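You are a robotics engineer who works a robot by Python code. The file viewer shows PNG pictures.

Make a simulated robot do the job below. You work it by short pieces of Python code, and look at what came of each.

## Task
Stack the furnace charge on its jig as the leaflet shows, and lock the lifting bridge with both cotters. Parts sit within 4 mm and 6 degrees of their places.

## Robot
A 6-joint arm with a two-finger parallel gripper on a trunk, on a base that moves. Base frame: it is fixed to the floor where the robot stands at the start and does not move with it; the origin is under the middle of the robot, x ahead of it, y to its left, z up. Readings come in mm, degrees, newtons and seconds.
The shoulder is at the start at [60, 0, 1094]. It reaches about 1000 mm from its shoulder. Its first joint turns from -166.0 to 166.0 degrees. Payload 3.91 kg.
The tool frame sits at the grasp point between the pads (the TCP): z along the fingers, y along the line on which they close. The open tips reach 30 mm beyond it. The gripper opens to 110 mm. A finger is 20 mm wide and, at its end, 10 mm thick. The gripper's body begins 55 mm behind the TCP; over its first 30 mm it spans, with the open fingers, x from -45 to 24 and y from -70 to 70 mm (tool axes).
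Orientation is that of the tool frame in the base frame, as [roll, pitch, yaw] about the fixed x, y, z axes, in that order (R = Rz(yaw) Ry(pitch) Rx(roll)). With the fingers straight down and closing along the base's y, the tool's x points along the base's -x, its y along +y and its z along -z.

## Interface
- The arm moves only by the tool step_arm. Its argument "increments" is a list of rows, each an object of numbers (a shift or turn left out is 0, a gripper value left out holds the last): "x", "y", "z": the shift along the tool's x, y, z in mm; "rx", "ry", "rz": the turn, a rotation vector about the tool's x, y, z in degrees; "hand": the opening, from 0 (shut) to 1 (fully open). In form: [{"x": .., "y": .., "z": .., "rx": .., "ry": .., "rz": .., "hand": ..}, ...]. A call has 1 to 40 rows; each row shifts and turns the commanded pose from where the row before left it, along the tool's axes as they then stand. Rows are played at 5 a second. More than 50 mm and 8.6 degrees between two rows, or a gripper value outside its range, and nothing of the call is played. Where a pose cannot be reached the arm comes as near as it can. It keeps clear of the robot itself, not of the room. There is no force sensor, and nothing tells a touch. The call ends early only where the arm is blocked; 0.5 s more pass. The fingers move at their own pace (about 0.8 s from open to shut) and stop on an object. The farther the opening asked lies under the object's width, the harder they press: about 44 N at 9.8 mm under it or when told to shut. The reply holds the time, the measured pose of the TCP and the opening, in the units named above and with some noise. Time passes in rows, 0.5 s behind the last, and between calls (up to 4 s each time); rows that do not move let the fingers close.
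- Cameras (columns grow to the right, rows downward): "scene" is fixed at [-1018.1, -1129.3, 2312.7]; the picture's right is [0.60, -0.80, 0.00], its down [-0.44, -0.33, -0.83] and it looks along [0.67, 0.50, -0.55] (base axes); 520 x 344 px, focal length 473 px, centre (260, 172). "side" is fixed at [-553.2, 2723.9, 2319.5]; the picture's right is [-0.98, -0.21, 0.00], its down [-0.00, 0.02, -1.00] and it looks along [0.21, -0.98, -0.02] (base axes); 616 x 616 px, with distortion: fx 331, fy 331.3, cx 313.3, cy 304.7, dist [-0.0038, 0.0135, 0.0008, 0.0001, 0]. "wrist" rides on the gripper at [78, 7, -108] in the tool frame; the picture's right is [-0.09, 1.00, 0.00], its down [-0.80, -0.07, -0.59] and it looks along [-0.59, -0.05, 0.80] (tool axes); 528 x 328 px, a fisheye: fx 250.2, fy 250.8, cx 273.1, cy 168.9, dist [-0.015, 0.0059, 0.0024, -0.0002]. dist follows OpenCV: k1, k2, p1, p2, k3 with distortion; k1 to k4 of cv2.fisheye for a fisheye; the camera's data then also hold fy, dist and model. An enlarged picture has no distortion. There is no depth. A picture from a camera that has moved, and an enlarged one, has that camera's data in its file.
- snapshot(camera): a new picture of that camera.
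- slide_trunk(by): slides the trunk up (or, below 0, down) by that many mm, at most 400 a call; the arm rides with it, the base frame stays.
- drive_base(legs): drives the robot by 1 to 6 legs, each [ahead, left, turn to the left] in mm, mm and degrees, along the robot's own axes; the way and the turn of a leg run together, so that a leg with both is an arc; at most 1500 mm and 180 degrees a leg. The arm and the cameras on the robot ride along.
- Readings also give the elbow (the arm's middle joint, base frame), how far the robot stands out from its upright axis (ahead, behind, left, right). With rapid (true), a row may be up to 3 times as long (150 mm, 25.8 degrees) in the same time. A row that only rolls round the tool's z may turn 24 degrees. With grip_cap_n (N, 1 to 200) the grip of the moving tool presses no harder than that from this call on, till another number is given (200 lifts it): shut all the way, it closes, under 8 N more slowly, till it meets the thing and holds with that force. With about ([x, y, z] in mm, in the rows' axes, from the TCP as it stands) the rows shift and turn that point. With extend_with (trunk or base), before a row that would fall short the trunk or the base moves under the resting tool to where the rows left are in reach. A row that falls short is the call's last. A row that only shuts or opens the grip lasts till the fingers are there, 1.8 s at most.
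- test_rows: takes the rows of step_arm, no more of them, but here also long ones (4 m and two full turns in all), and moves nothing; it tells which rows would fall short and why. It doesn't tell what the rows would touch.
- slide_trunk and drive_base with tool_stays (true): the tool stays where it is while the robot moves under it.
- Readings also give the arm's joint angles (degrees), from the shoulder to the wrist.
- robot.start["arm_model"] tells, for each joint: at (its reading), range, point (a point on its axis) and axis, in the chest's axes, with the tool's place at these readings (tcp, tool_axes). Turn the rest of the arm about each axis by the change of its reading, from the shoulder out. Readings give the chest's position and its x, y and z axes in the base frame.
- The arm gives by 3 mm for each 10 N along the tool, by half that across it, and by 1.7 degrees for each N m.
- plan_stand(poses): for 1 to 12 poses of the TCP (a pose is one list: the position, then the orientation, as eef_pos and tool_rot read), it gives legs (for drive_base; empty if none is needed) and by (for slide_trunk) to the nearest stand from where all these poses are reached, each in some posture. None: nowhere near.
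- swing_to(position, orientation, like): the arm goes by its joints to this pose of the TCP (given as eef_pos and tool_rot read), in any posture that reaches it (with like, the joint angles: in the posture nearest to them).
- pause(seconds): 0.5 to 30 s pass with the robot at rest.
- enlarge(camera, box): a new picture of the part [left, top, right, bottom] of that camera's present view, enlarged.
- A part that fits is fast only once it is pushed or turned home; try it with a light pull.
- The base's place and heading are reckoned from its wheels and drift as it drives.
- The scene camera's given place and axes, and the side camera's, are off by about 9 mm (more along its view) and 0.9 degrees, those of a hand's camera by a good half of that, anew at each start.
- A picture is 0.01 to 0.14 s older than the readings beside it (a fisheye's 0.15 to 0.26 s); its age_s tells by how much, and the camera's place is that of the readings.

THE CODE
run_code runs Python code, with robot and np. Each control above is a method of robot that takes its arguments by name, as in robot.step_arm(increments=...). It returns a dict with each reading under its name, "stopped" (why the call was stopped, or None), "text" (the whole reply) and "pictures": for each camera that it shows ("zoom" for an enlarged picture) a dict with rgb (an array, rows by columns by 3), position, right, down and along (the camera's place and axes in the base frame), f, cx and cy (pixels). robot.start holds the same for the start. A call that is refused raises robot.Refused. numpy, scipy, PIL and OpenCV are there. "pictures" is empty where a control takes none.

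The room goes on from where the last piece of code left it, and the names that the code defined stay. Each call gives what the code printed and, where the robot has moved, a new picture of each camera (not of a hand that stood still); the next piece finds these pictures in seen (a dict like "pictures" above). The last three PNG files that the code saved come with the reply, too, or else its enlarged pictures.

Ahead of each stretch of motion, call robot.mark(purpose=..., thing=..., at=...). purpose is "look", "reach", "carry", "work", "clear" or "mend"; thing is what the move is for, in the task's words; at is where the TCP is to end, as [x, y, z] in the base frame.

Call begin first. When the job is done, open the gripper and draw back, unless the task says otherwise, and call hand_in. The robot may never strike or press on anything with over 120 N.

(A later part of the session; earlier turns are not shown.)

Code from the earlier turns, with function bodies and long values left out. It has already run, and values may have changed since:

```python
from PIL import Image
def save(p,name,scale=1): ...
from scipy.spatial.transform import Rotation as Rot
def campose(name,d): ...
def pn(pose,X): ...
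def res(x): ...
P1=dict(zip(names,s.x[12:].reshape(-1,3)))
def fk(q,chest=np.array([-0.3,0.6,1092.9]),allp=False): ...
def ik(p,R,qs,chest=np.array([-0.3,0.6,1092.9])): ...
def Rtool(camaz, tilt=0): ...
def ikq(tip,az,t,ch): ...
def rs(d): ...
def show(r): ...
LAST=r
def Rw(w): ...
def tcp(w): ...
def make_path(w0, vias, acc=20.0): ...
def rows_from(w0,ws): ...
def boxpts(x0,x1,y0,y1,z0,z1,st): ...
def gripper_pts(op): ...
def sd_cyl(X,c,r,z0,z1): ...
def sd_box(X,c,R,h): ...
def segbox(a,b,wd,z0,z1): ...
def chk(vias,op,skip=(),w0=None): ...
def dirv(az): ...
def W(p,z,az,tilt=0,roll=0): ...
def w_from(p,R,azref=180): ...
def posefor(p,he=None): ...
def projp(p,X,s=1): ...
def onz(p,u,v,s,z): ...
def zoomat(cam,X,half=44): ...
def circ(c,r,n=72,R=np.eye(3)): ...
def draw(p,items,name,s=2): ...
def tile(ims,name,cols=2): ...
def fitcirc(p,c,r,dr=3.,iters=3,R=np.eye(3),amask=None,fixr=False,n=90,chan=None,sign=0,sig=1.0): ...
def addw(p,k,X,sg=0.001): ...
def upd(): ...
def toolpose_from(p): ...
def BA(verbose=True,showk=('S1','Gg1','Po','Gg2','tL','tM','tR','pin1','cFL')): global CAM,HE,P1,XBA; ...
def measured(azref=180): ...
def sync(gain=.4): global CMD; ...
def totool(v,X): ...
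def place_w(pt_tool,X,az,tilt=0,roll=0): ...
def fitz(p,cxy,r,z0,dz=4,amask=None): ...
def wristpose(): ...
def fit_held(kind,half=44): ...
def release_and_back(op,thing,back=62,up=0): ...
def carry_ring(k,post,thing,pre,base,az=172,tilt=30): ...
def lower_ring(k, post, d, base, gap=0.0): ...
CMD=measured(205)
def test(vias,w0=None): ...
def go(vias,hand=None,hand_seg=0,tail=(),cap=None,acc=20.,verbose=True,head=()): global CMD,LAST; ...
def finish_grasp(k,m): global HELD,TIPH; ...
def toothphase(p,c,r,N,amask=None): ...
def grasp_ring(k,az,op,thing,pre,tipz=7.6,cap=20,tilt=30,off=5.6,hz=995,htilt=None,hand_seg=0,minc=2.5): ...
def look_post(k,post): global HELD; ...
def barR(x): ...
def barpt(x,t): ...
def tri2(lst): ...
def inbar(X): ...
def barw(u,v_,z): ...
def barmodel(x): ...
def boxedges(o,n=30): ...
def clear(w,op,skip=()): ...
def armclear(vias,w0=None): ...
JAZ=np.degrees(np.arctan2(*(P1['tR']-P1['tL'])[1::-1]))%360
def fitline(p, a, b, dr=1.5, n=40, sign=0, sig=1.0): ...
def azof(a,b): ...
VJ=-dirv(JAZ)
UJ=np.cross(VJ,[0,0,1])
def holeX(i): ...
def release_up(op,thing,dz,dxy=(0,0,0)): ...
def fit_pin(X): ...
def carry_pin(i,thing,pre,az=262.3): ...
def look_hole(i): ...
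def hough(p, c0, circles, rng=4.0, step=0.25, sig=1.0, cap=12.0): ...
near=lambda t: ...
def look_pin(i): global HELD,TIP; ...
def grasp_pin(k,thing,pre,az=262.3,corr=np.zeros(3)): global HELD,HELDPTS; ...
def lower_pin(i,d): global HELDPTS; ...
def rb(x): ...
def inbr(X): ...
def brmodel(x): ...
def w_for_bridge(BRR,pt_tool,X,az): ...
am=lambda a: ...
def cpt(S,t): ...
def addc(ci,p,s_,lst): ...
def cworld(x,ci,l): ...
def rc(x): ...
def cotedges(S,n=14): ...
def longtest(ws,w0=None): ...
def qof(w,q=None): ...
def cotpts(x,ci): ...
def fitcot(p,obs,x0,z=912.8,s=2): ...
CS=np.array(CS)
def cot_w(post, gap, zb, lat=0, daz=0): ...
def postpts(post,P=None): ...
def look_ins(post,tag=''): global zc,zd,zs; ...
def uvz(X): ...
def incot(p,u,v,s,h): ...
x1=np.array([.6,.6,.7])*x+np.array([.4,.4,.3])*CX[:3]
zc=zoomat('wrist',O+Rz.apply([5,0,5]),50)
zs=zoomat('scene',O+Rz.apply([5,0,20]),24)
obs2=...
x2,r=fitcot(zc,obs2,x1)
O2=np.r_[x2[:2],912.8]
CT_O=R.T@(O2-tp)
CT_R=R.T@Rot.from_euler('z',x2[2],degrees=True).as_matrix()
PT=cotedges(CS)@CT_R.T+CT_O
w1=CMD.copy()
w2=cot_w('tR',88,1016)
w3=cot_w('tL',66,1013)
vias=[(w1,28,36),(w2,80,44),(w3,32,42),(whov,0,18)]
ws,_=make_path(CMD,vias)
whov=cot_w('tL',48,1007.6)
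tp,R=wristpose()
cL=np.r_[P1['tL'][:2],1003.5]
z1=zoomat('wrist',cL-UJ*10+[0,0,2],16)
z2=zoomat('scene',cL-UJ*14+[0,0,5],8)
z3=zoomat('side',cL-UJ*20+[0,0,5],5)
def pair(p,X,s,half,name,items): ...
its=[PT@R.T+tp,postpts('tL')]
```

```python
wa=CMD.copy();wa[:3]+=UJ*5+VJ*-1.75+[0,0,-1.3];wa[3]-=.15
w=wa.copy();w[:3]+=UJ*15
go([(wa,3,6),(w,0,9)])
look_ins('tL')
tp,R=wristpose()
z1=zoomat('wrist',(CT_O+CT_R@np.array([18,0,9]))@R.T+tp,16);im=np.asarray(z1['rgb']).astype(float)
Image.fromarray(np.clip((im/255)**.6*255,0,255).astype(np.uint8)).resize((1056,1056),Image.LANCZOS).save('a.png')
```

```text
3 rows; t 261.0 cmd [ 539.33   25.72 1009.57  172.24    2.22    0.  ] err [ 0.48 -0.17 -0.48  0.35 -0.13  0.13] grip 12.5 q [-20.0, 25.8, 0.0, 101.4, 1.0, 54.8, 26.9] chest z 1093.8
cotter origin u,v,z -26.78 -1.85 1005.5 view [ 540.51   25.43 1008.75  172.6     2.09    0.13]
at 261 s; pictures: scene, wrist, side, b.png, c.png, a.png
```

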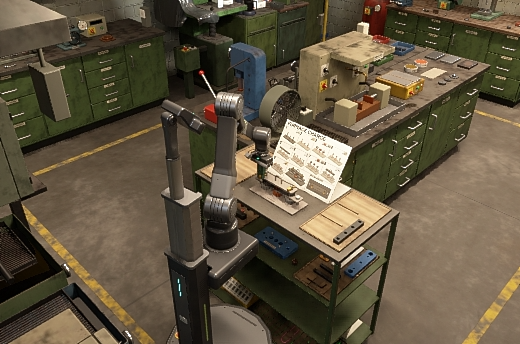

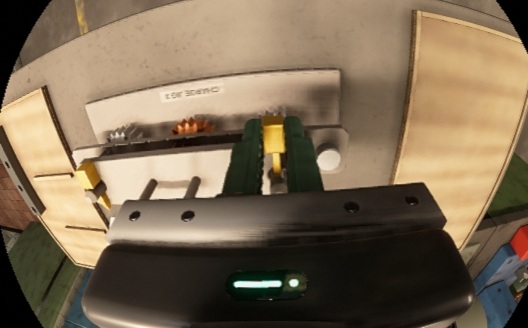

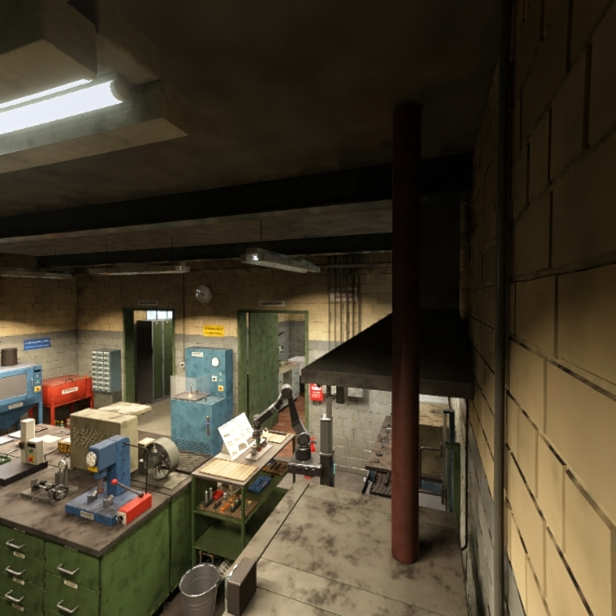

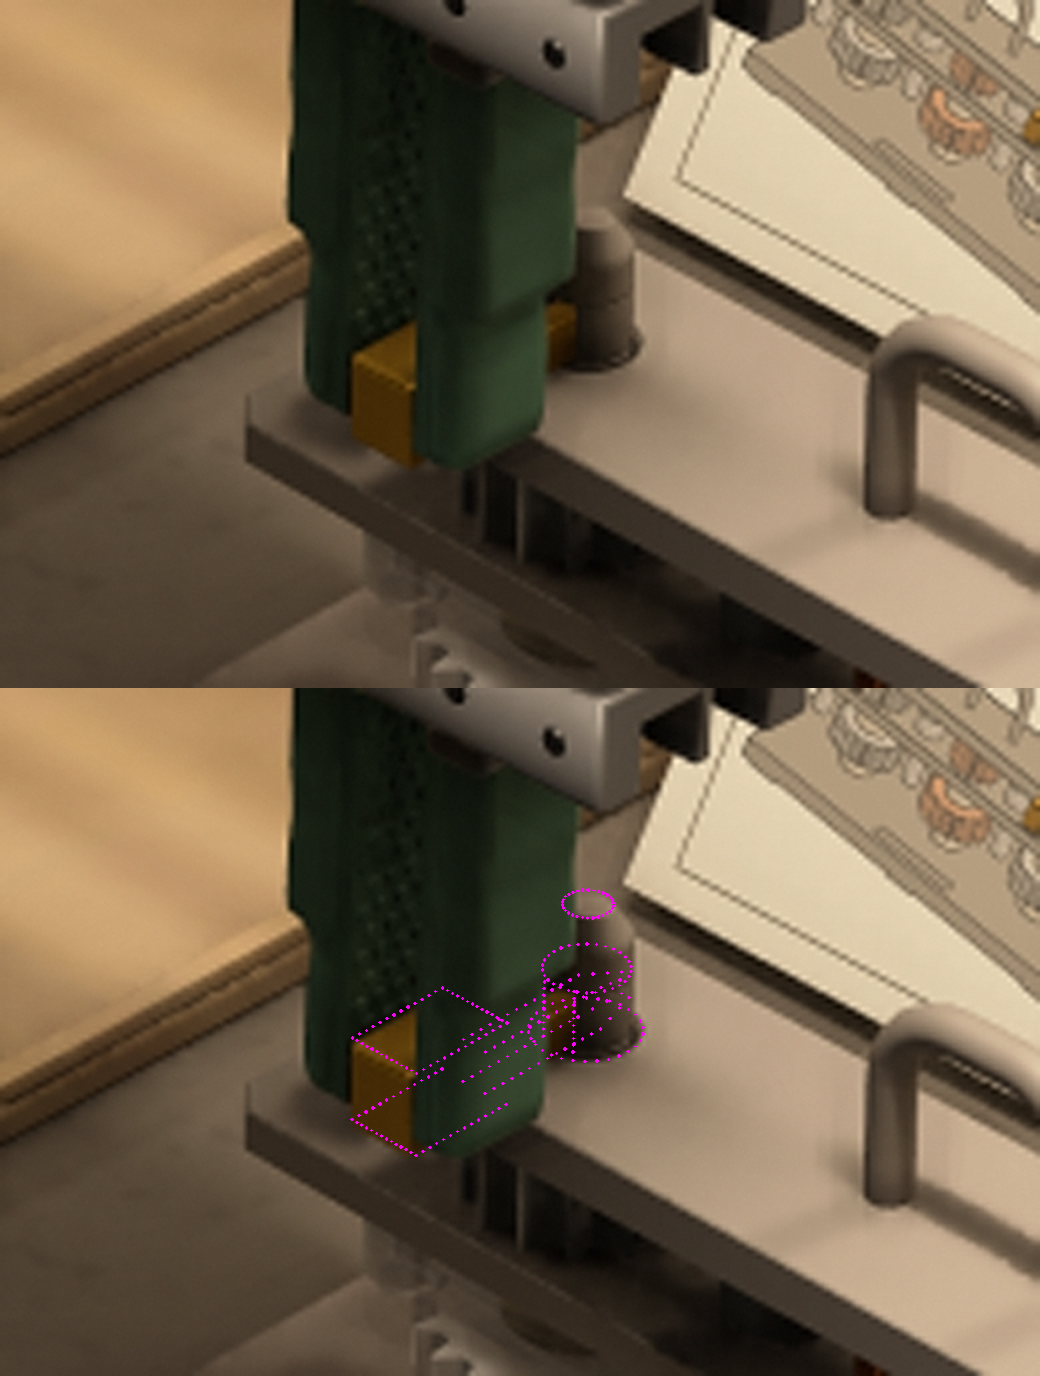

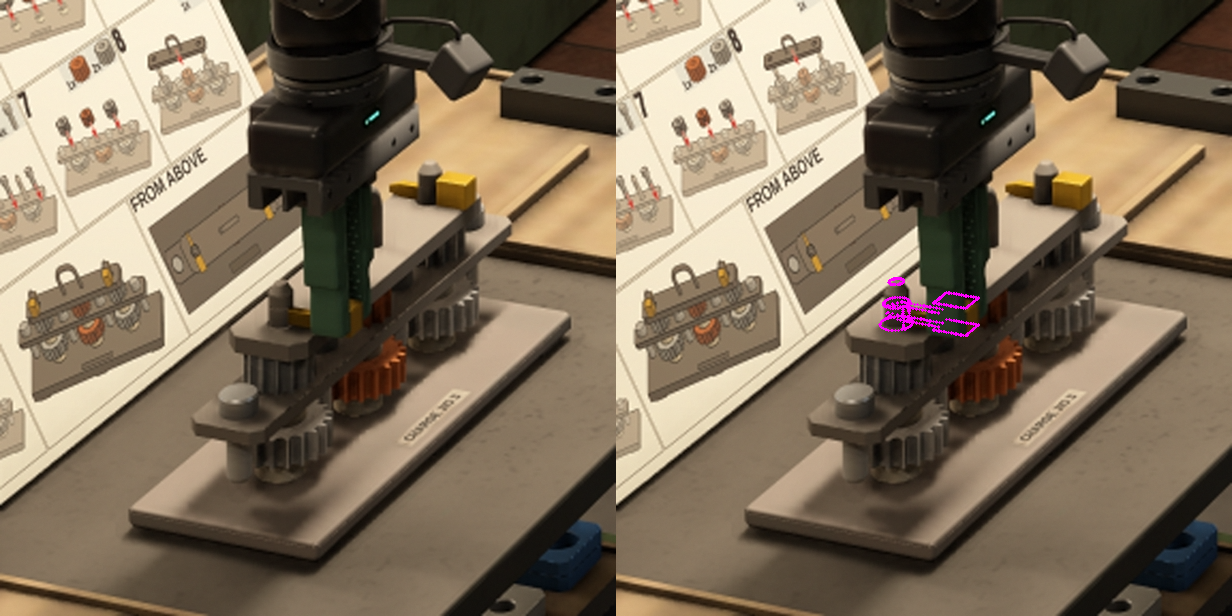

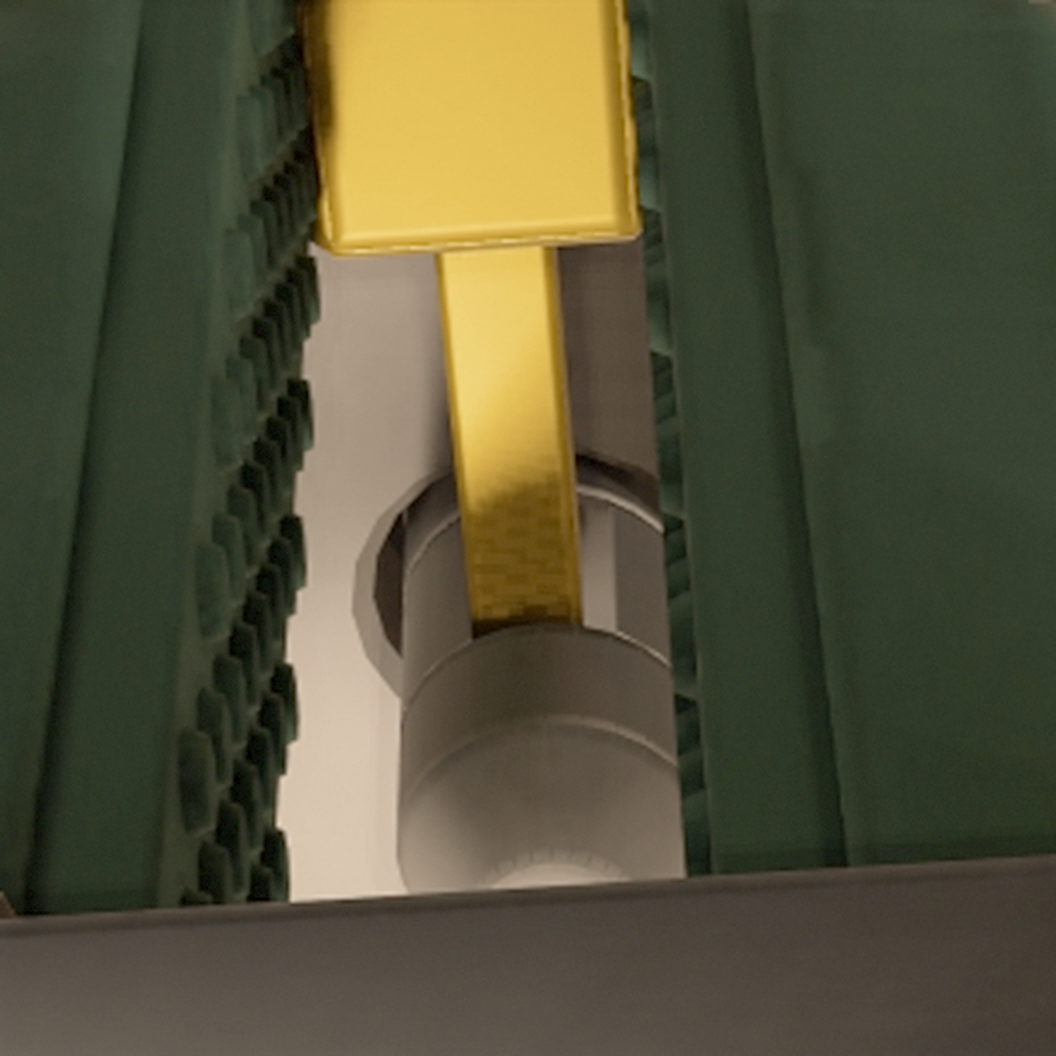

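```python
for h in(8.5,9,9.5,10): print(h,incot(z1,545,622,2,h),incot(z1,616,630,2,h))
d=incot(z1,545,622,2,9.3)[0];print(d)
w=CMD.copy();w[:3]+=UJ*(d+.3)+VJ*.6+[0,0,-0.8]
go([(w,0,9)])
look_ins('tL')
tp,R=wristpose()
z1=zoomat('wrist',(CT_O+CT_R@np.array([4,0,12]))@R.T+tp,24);im=np.asarray(z1['rgb']).astype(float)
Image.fromarray(np.clip((im/255)**.6*255,0,255).astype(np.uint8)).resize((1056,1056),Image.LANCZOS).save('a.png')
```

```text
8.5 [23.52  0.72  8.5 ] [24.21  3.86  8.5 ]
9 [23.15  0.74  9.  ] [23.84  3.86  9.  ]
9.5 [22.79  0.76  9.5 ] [23.47  3.87  9.5 ]
10 [22.42  0.78 10.  ] [23.1   3.88 10.  ]
22.93
3 rows; t 261.8 cmd [ 562.43   23.18 1008.77  172.24    2.22    0.  ] err [-2.02  1.11 -0.13 -0.02  0.2   0.19] grip 12.5 q [-18.7, 28.0, 0.0, 98.0, 1.1, 56.2, 25.9] chest z 1093.8
cotter origin u,v,z -7.03 0.26 1003.84 view [ 560.39   24.92 1007.14  172.22    2.41    0.19]
at 262 s; pictures: scene, wrist, side, b.png, c.png, a.png
```

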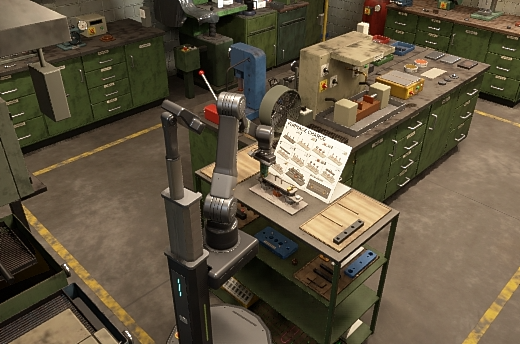

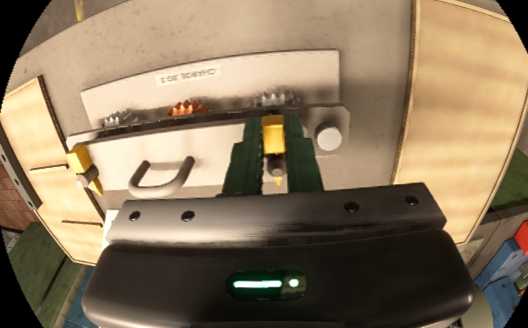

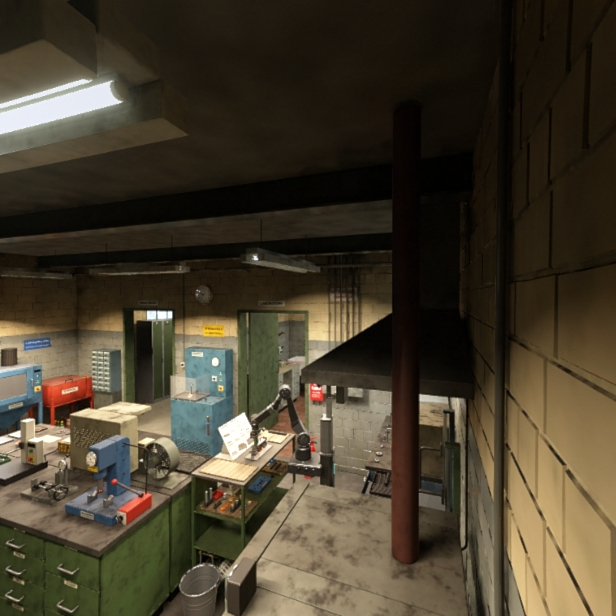

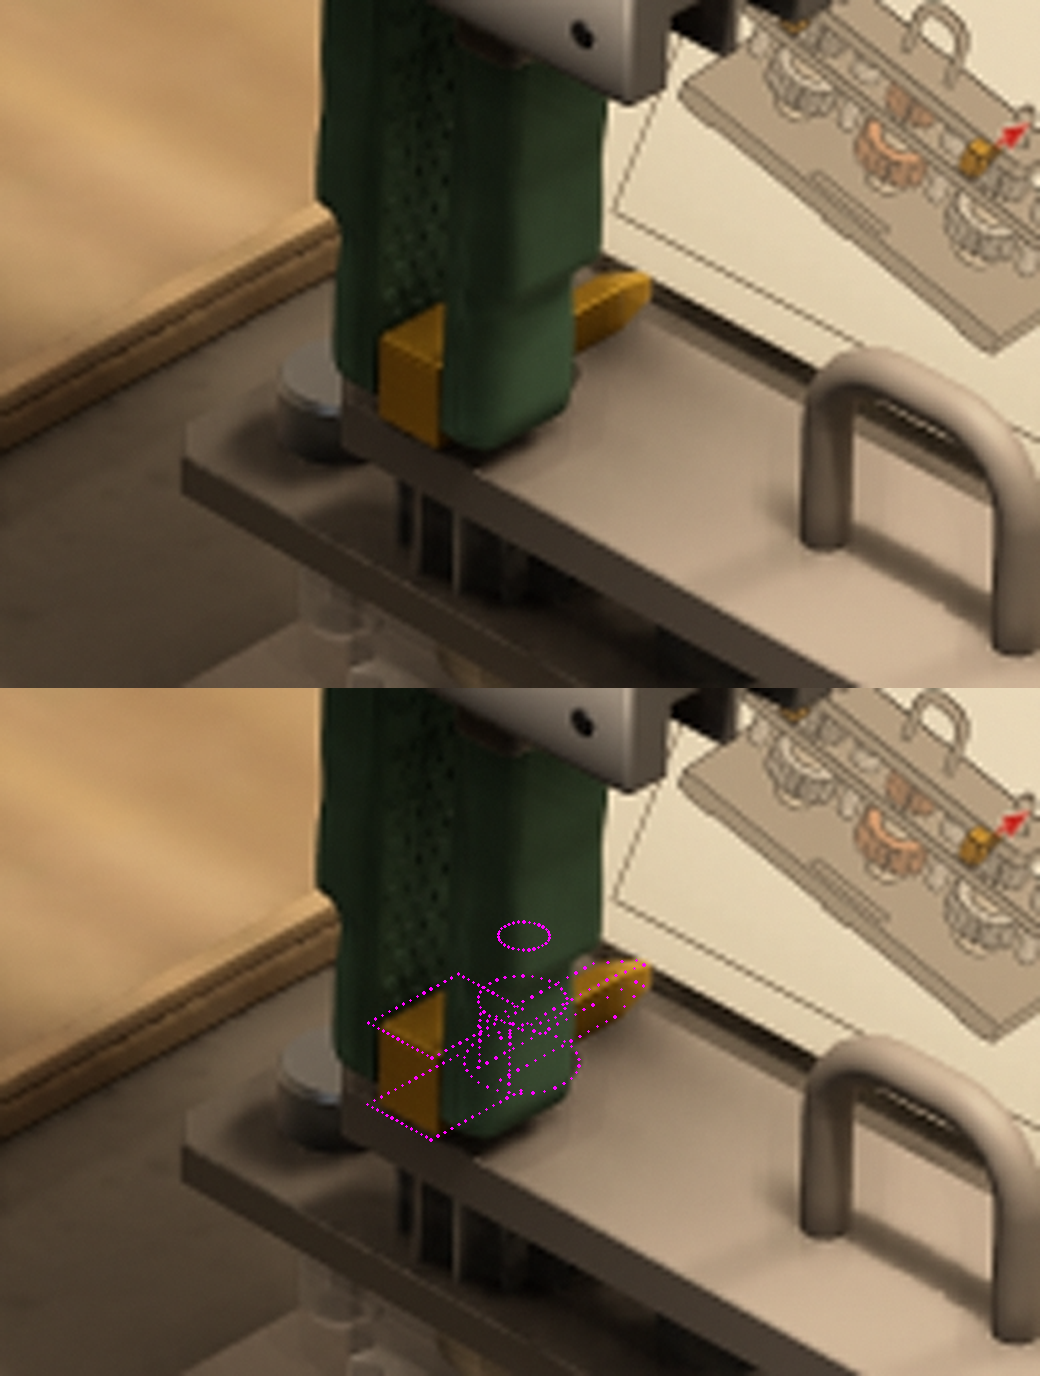

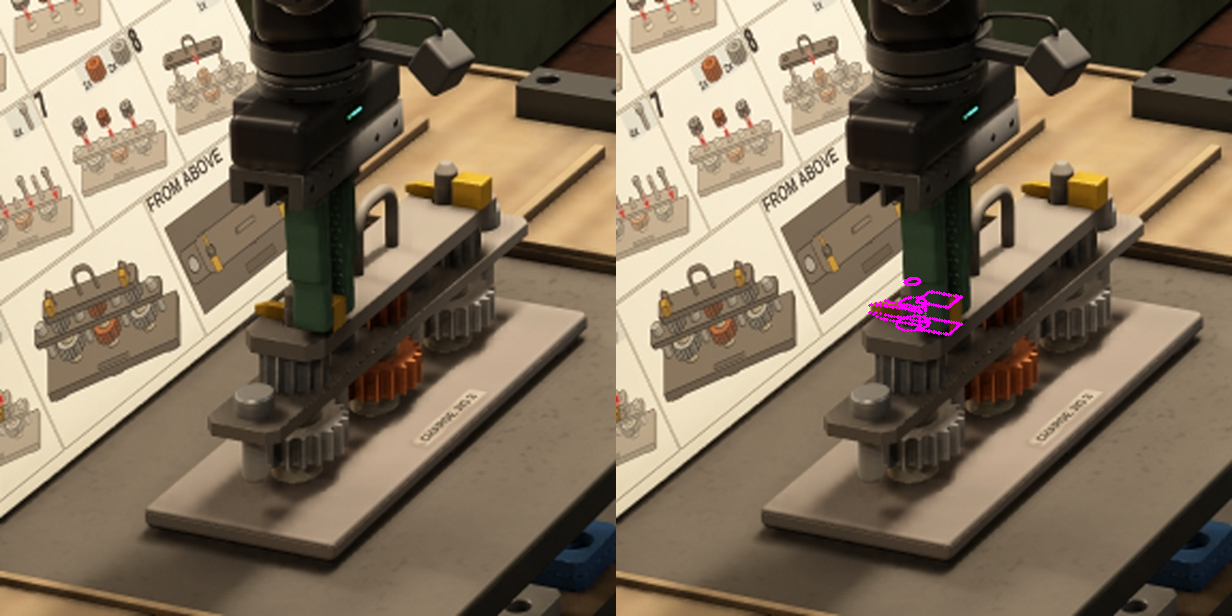

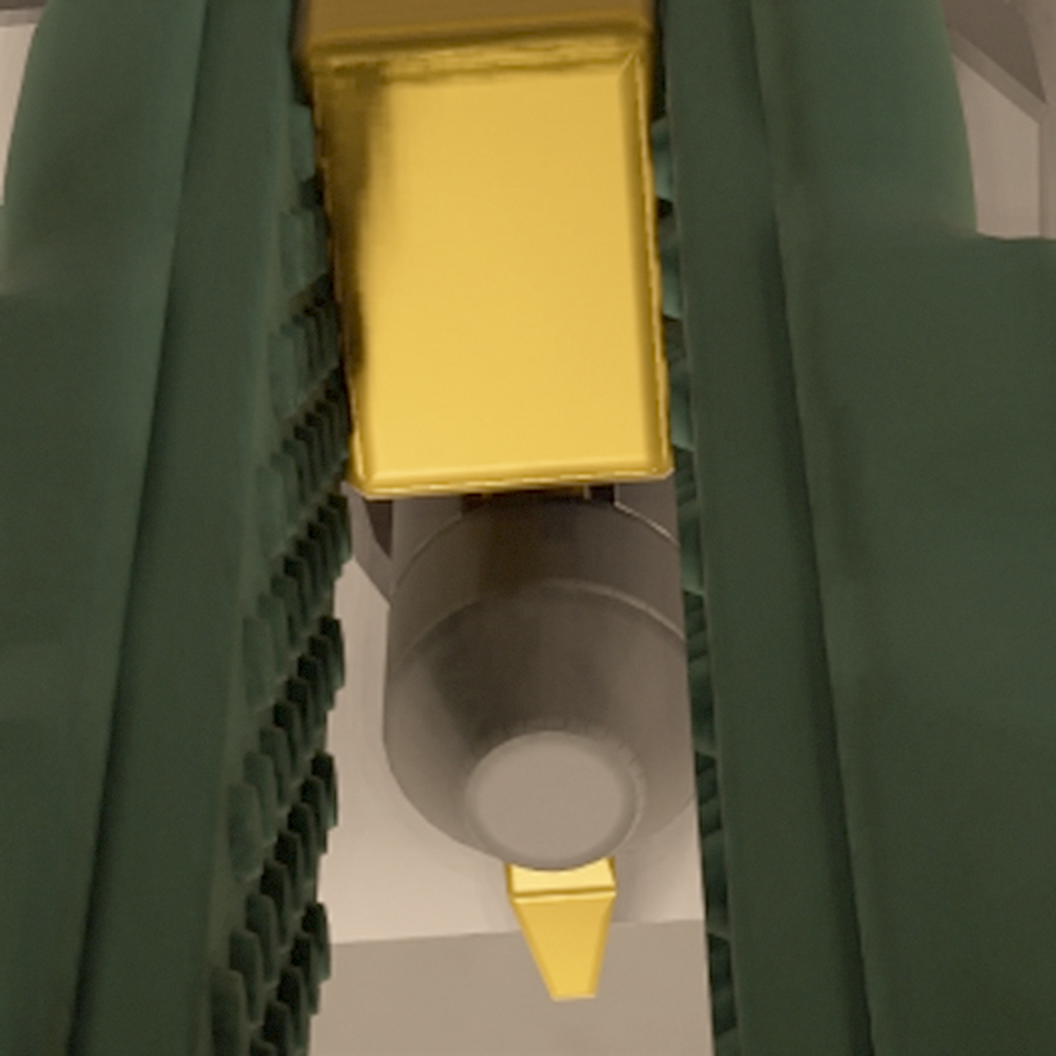

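```python
tp,R=wristpose();print(w_from(tp,R,172))
z1=zoomat('wrist',(CT_O+CT_R@np.array([4,0,12]))@R.T+tp,24);im=np.asarray(z1['rgb']).astype(float)
print({k:v for k,v in z1.items() if k!='rgb'})
Image.fromarray(np.clip((im/255)**.6*255,0,255).astype(np.uint8)).resize((1056,1056),Image.LANCZOS).save('a.png')
for h in(21,22,23): print(h,incot(z1,553,800,2,h),'cone base',incot(z1,545,578,2,h-6.3),'slot top',incot(z1,540,497,2,h-12))
print('head edge',incot(z1,510,489,2,15.17),'taper',incot(z1,562,893,2,7.65),'tip',incot(z1,575,997,2,5.21))
print(LAST['text'])
```

```text
[ 560.39   24.92 1007.14  172.22    2.41    0.19]
{'position': array([ 489.4,   41.7, 1148.6]), 'right': array([ 0.22,  0.97, -0.01]), 'down': array([ 0.81, -0.18,  0.56]), 'along': array([ 0.55, -0.13, -0.83]), 'f': 1969.7, 'cx': 240.8, 'cy': 366.9, 'age_s': 0.167}
21 [11.21  0.42 21.  ] cone base [ 4.62  0.62 14.7 ] slot top [4.21 0.48 9.  ]
22 [10.5   0.47 22.  ] cone base [ 3.99  0.66 15.7 ] slot top [ 3.61  0.52 10.  ]
23 [ 9.78  0.51 23.  ] cone base [ 3.36  0.7  16.7 ] slot top [ 3.01  0.56 11.  ]
head edge [ 0.04 -0.45 15.17] taper [25.89 -0.09  7.65] tip [33.82 -0.01  5.21]
clock: 261.8
eef_pos: [561.7, 23.6, 1040.1]
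tool_rot: [-179.7, -2.3, 172.2]
grip_width: 12.5
joint angles: [-18.7, 28.0, 0.0, 98.0, 1.1, 56.2, 25.9]
elbow: [300.5, -2.5, 1500.3]
joints allow a turn about the tool's z of: [140.0, -190.0]
trunk travel left (down, up): [-509.0, 31.0]
robot x, y, heading: [91.0, -48.5, -0.0]
stands out: [526.0, 280.0, 280.0, 280.0]
chest position: [92.5, -49.8, 1093.8]
chest axes: [[1.0, 0.0, -0.0007], [0.0, 1.0, -0.0005], [0.0007, 0.0005, 1.0]]
at 262 s; pictures: a.png
```

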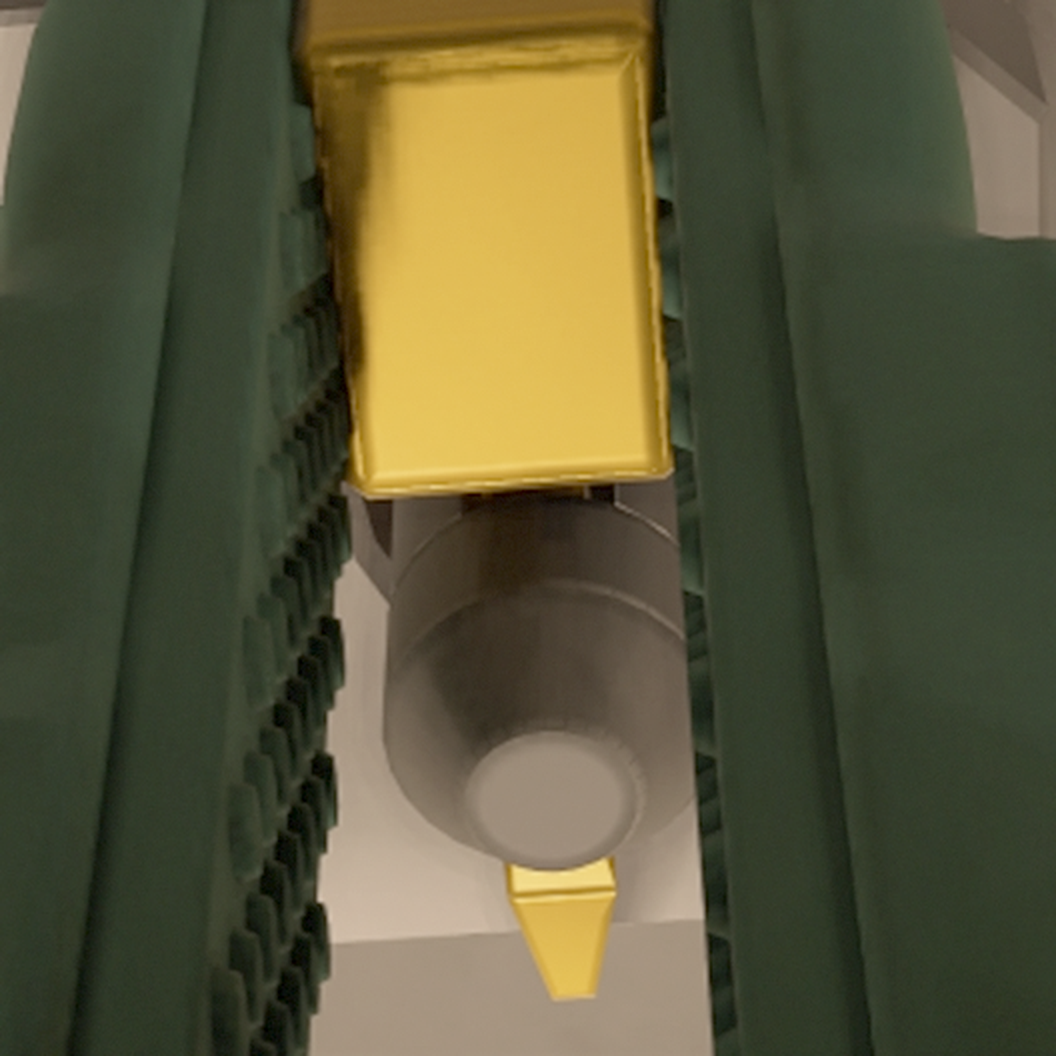

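```python
LAST=robot.pause(seconds=0.5);print(LAST['clock'],measured(172)-CMD)
tp,R=wristpose();print(w_from(tp,R,172))
z1=zoomat('wrist',(CT_O+CT_R@np.array([4,0,12]))@R.T+tp,24);im=np.asarray(z1['rgb']).astype(float)
Image.fromarray(np.clip((im/255)**.6*255,0,255).astype(np.uint8)).resize((1056,1056),Image.LANCZOS).save('a.png')
```

```text
262.3 [-2.06  1.11 -0.14 -0.02  0.13  0.18]
[ 560.36   24.92 1007.12  172.22    2.35    0.18]
at 262 s; pictures: scene, wrist, side, a.png
```

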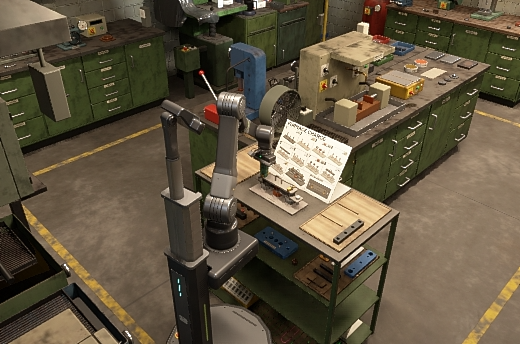

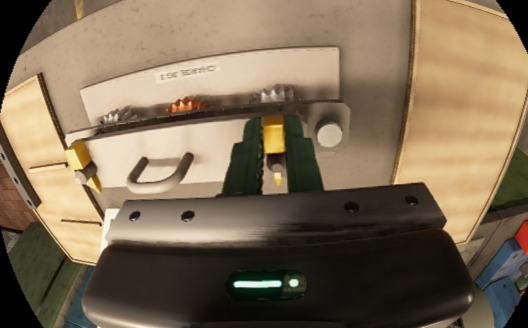

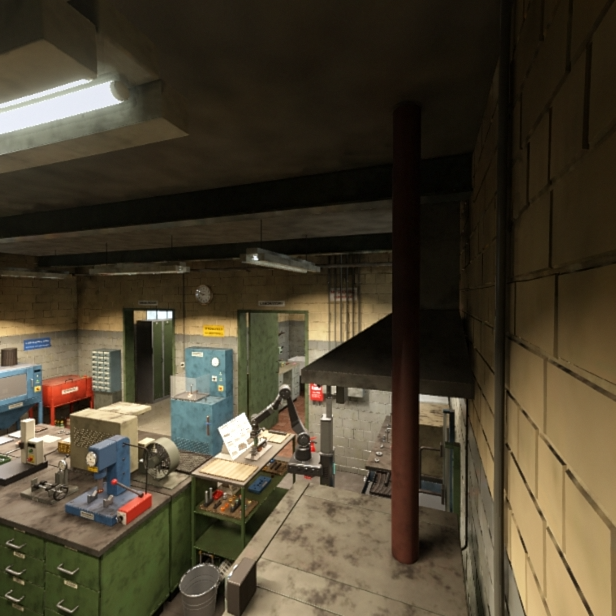

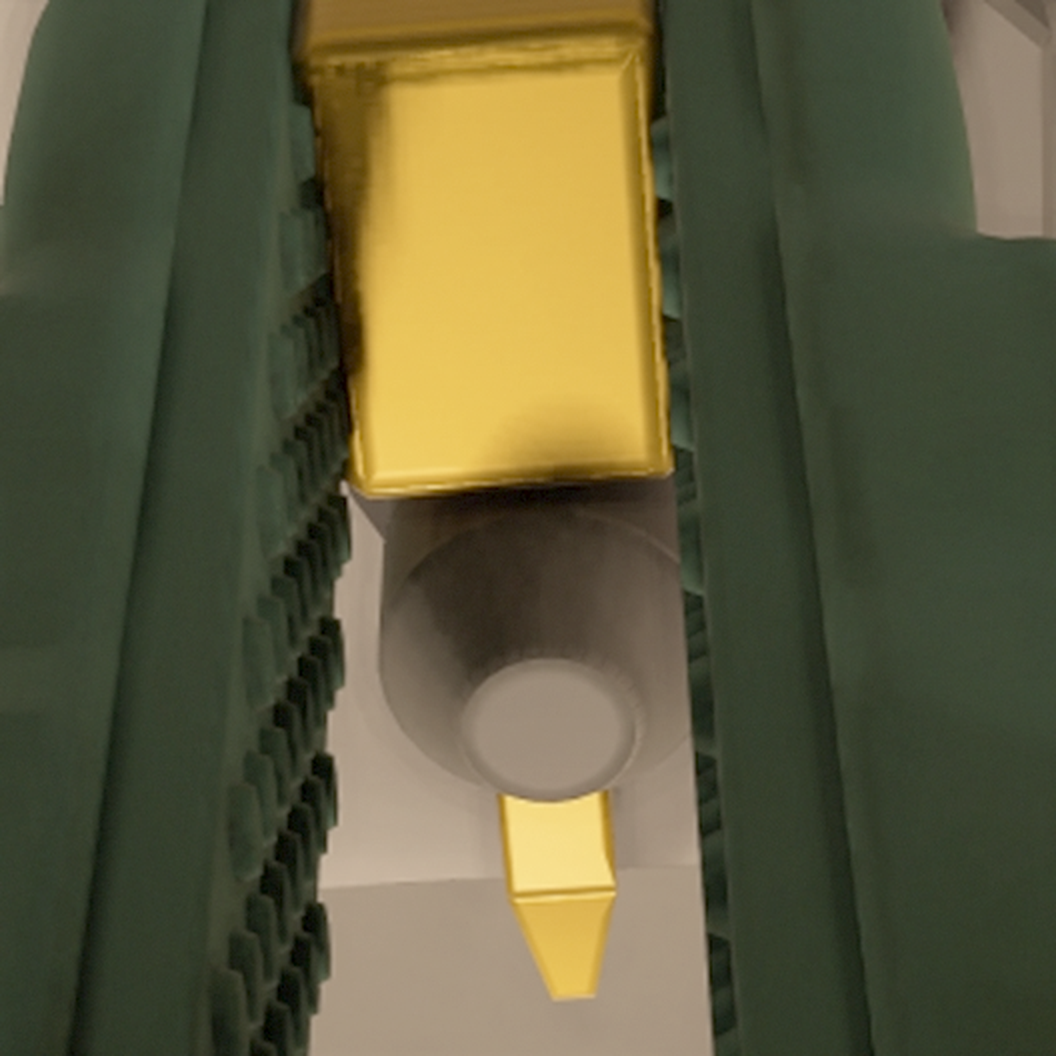

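```python
HELDPTS=np.zeros((0,3));sync(.4)
w1=CMD.copy();w1[:3]+=-UJ*4+[0,0,55]
w2=W((480,-10),1125,172.3,0)
vias=[(w1,28,34),(w2,0,40)]
chk(vias,34)
robot.mark(purpose='clear',thing='cotter',at=tcp(w2)[0].round().tolist())
go(vias,head=[{'hand':34/110}],hand=90,hand_seg=1,tail=[{}])
cM=np.r_[P1['tM'][:2],975.]
zc=zoomat('wrist',cM,130);save(zc,'a.png',2)
zs=zoomat('scene',cM,36);save(zs,'b.png',2)
zd=zoomat('side',cM,20);save(zd,'c.png',1.6)
```

```text
min clearance (9.9, 'tL') rows 7
9 rows; t 265.0 cmd [ 480.   -10.  1125.   172.3    0.     0. ] err [-0.04 -2.03 -0.08 -0.09 -0.23  0.11] grip 89.6 q [-18.1, 6.6, 0.0, 102.7, -0.2, 70.5, 26.0] chest z 1093.8
at 265 s; pictures: scene, wrist, side, a.png, b.png, c.png
```

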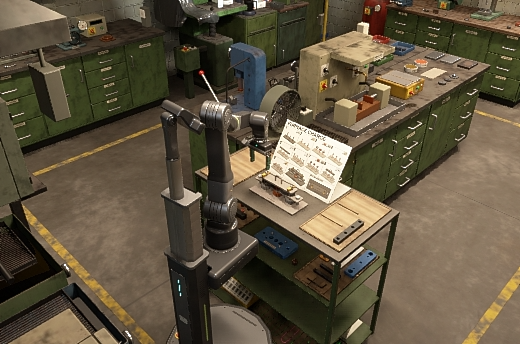

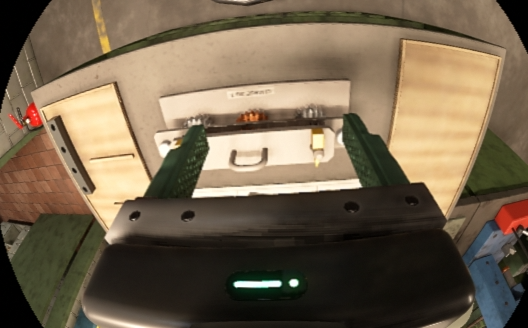

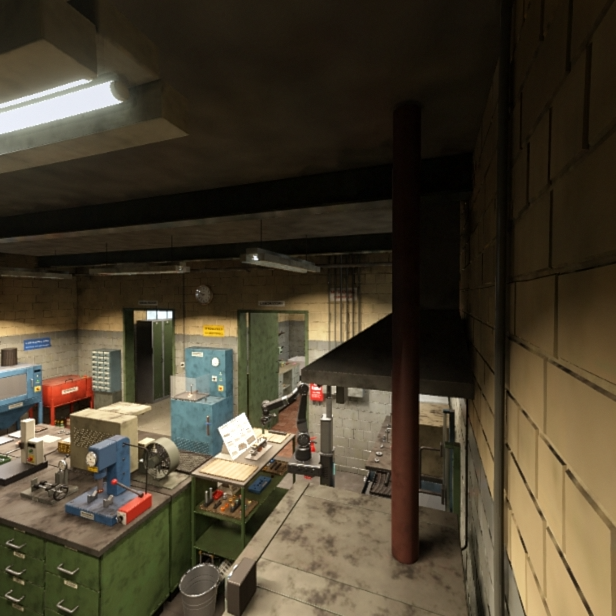

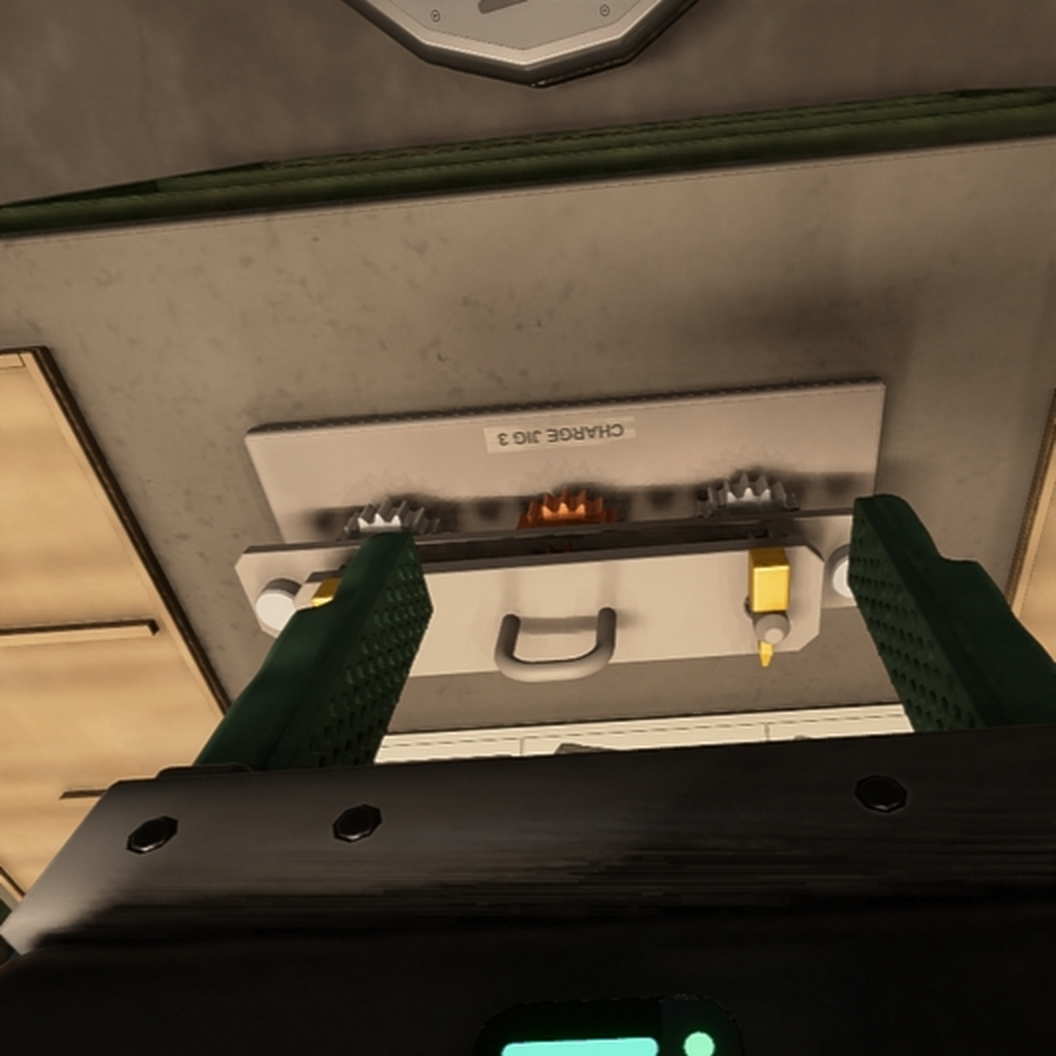

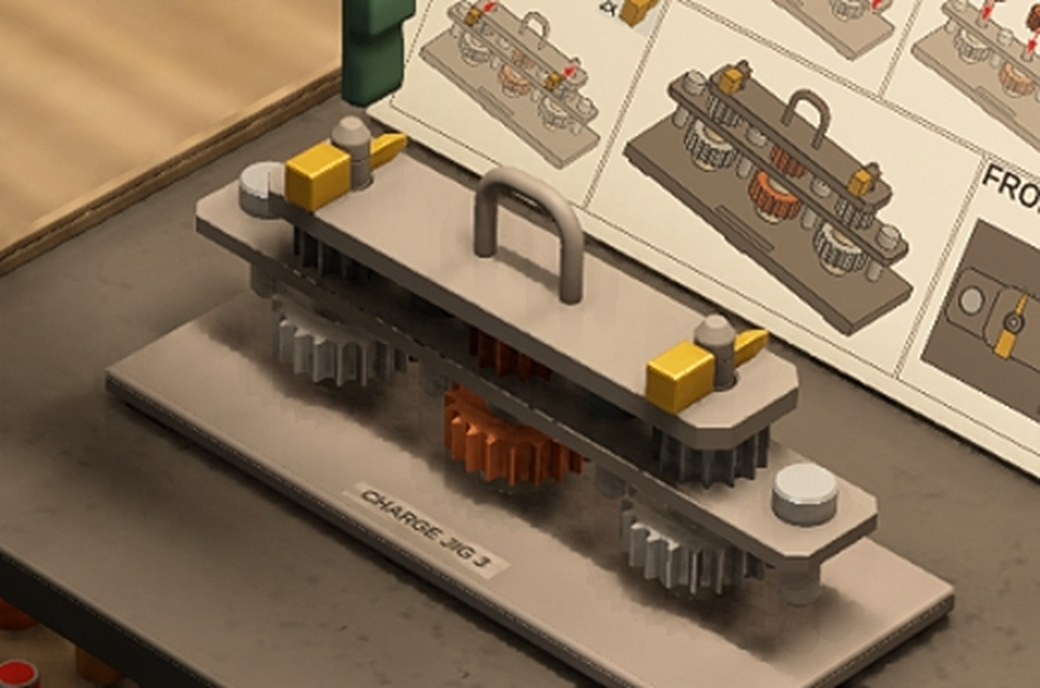

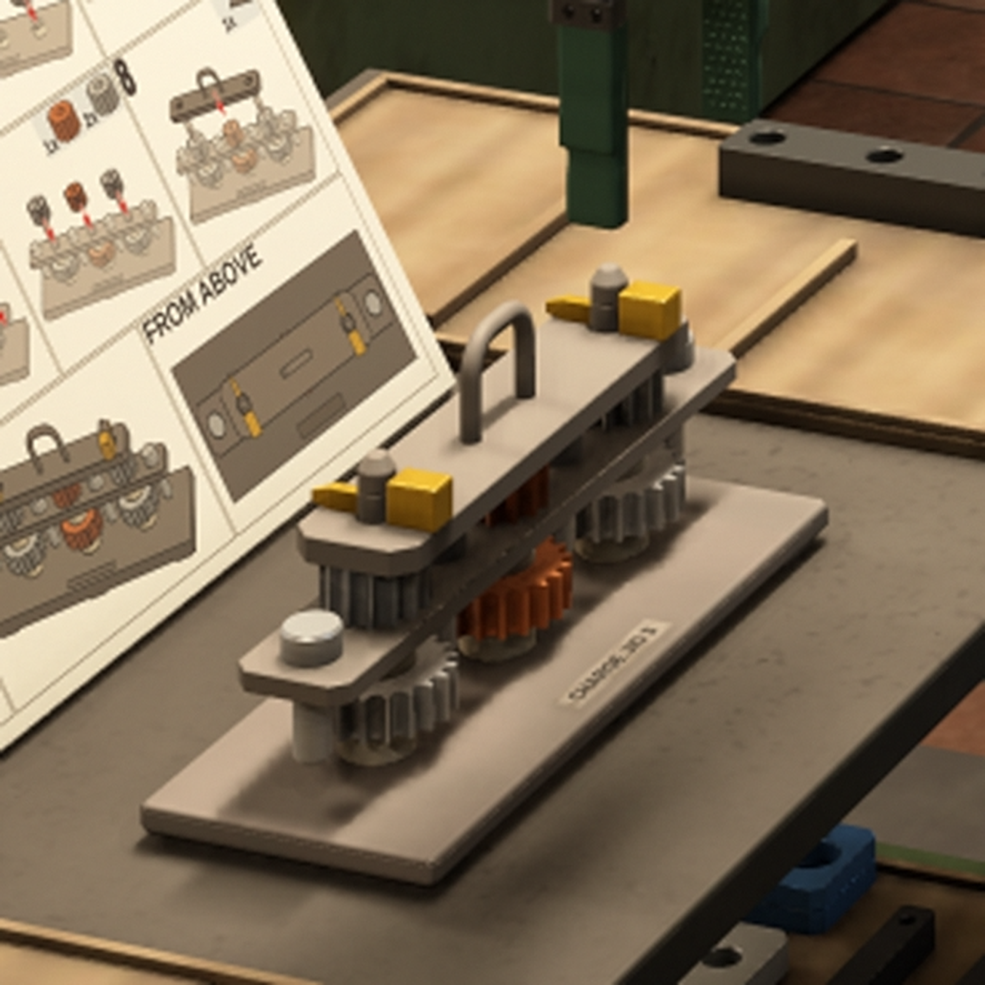

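```python
cL=np.r_[P1['tL'][:2],1010.];cR=np.r_[P1['tR'][:2],1010.]
z1=zoomat('wrist',cL,24)
def seated(post):
    Rd=Rot.from_euler('z',JAZ-270,degrees=True).as_matrix();return cotedges(CS)@Rd.T+np.r_[P1[post][:2],1003.3]-UJ*7
za=zoomat('scene',cL,16);zb=zoomat('scene',cR,16)
tile([draw(za,[seated('tL')],None,1),draw(zb,[seated('tR')],None,1),draw(z1,[],None,1),draw(zoomat('side',cL,10),[seated('tL'),seated('tR')],None,1)],'a.png',2)
s=robot.snapshot(camera='scene')['pictures']['scene']
zl=robot.enlarge(camera='scene',box=[255,115,375,205])['pictures']['zoom'];save(zl,'b.png',2)
zl=robot.enlarge(camera='scene',box=[285,165,340,203])['pictures']['zoom'];save(zl,'c.png',2)
```

```text
at 265 s; pictures: a.png, b.png, c.png
```

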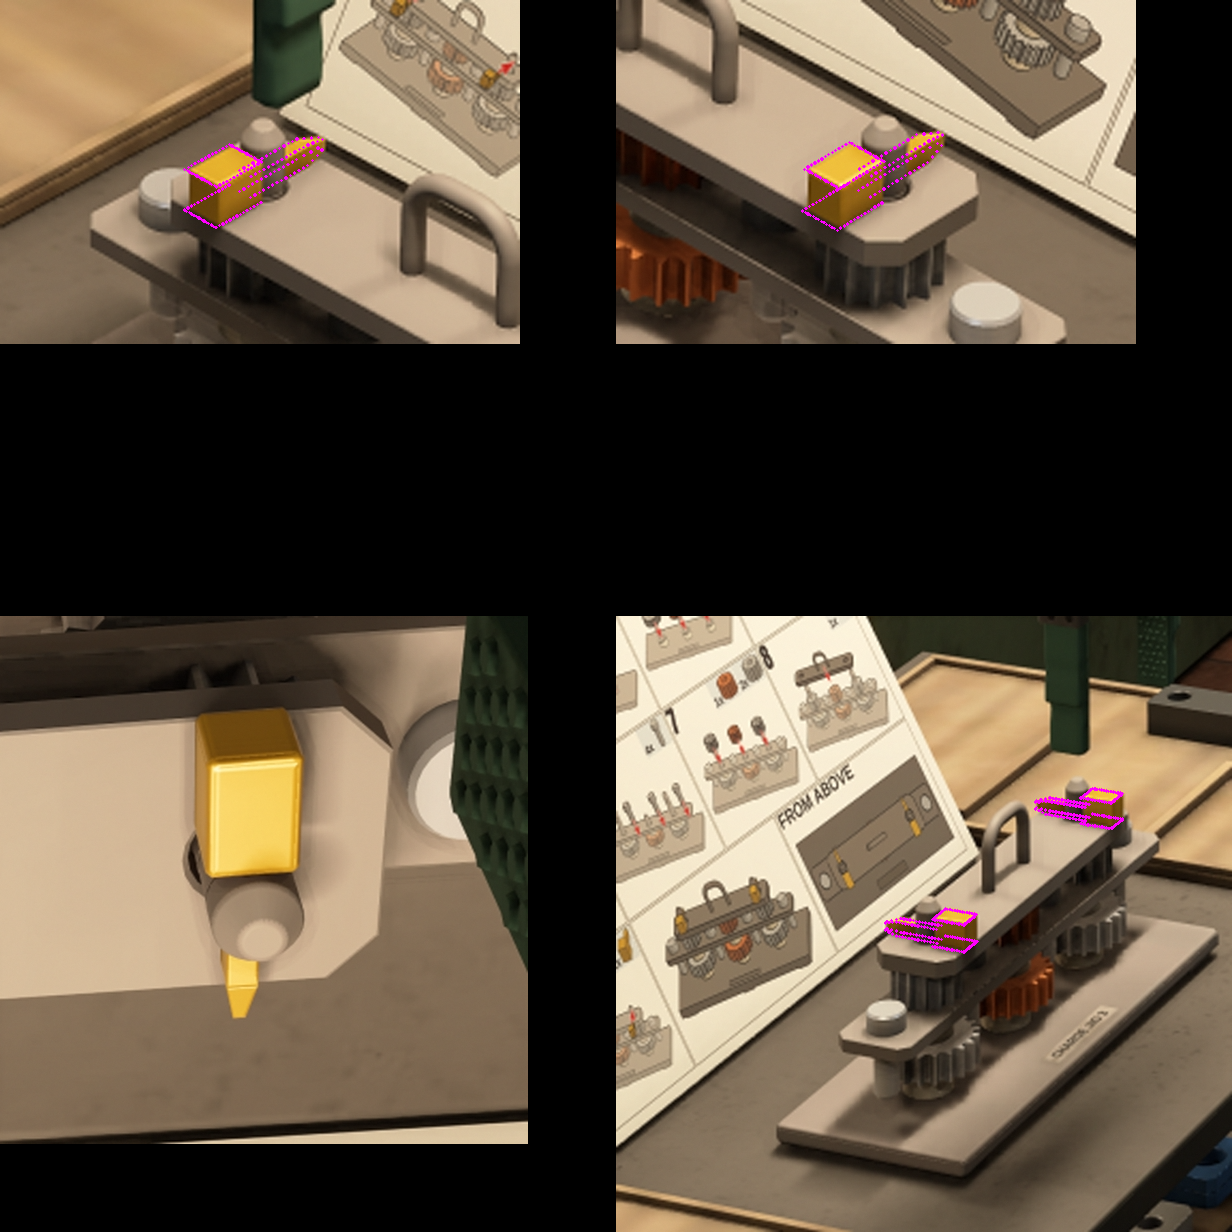

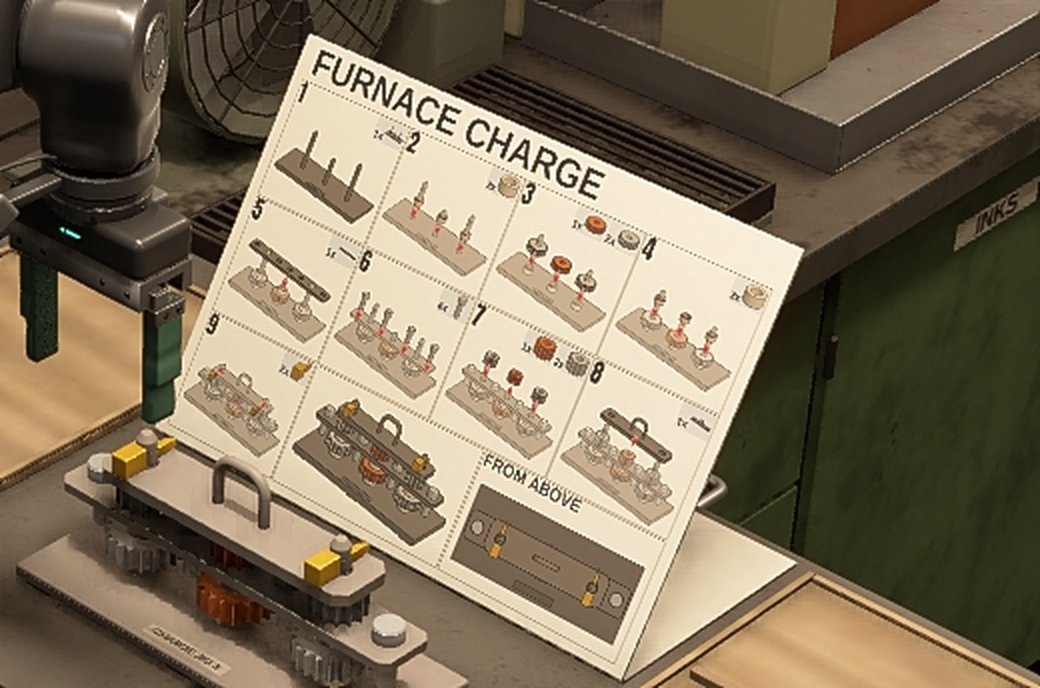

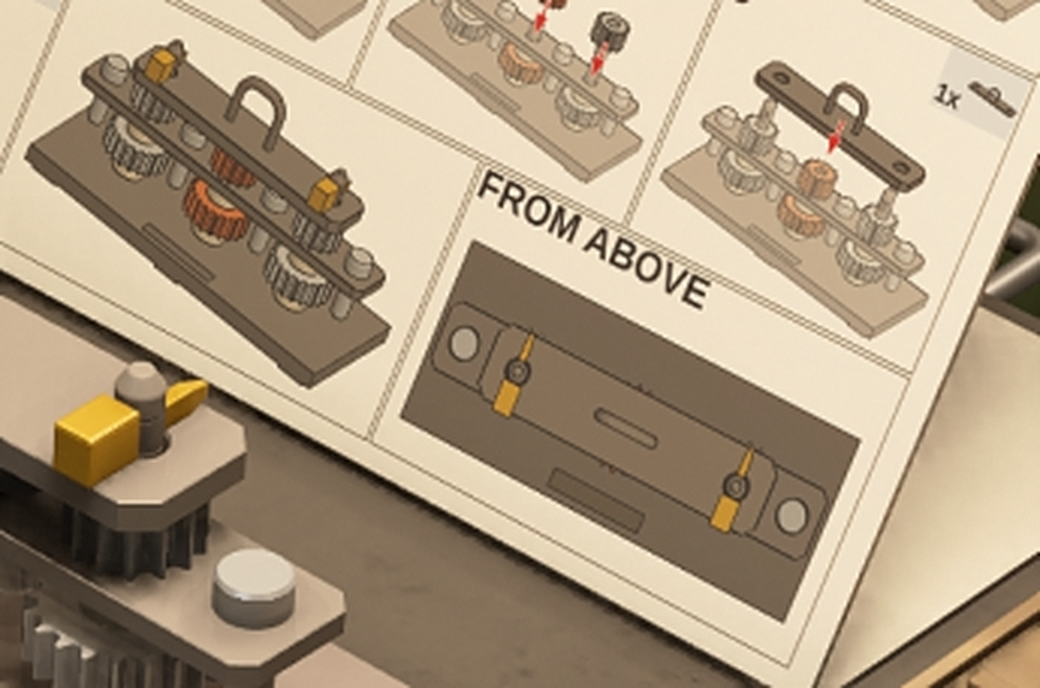

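Request:
hand_in()

```text
Handed in.
```

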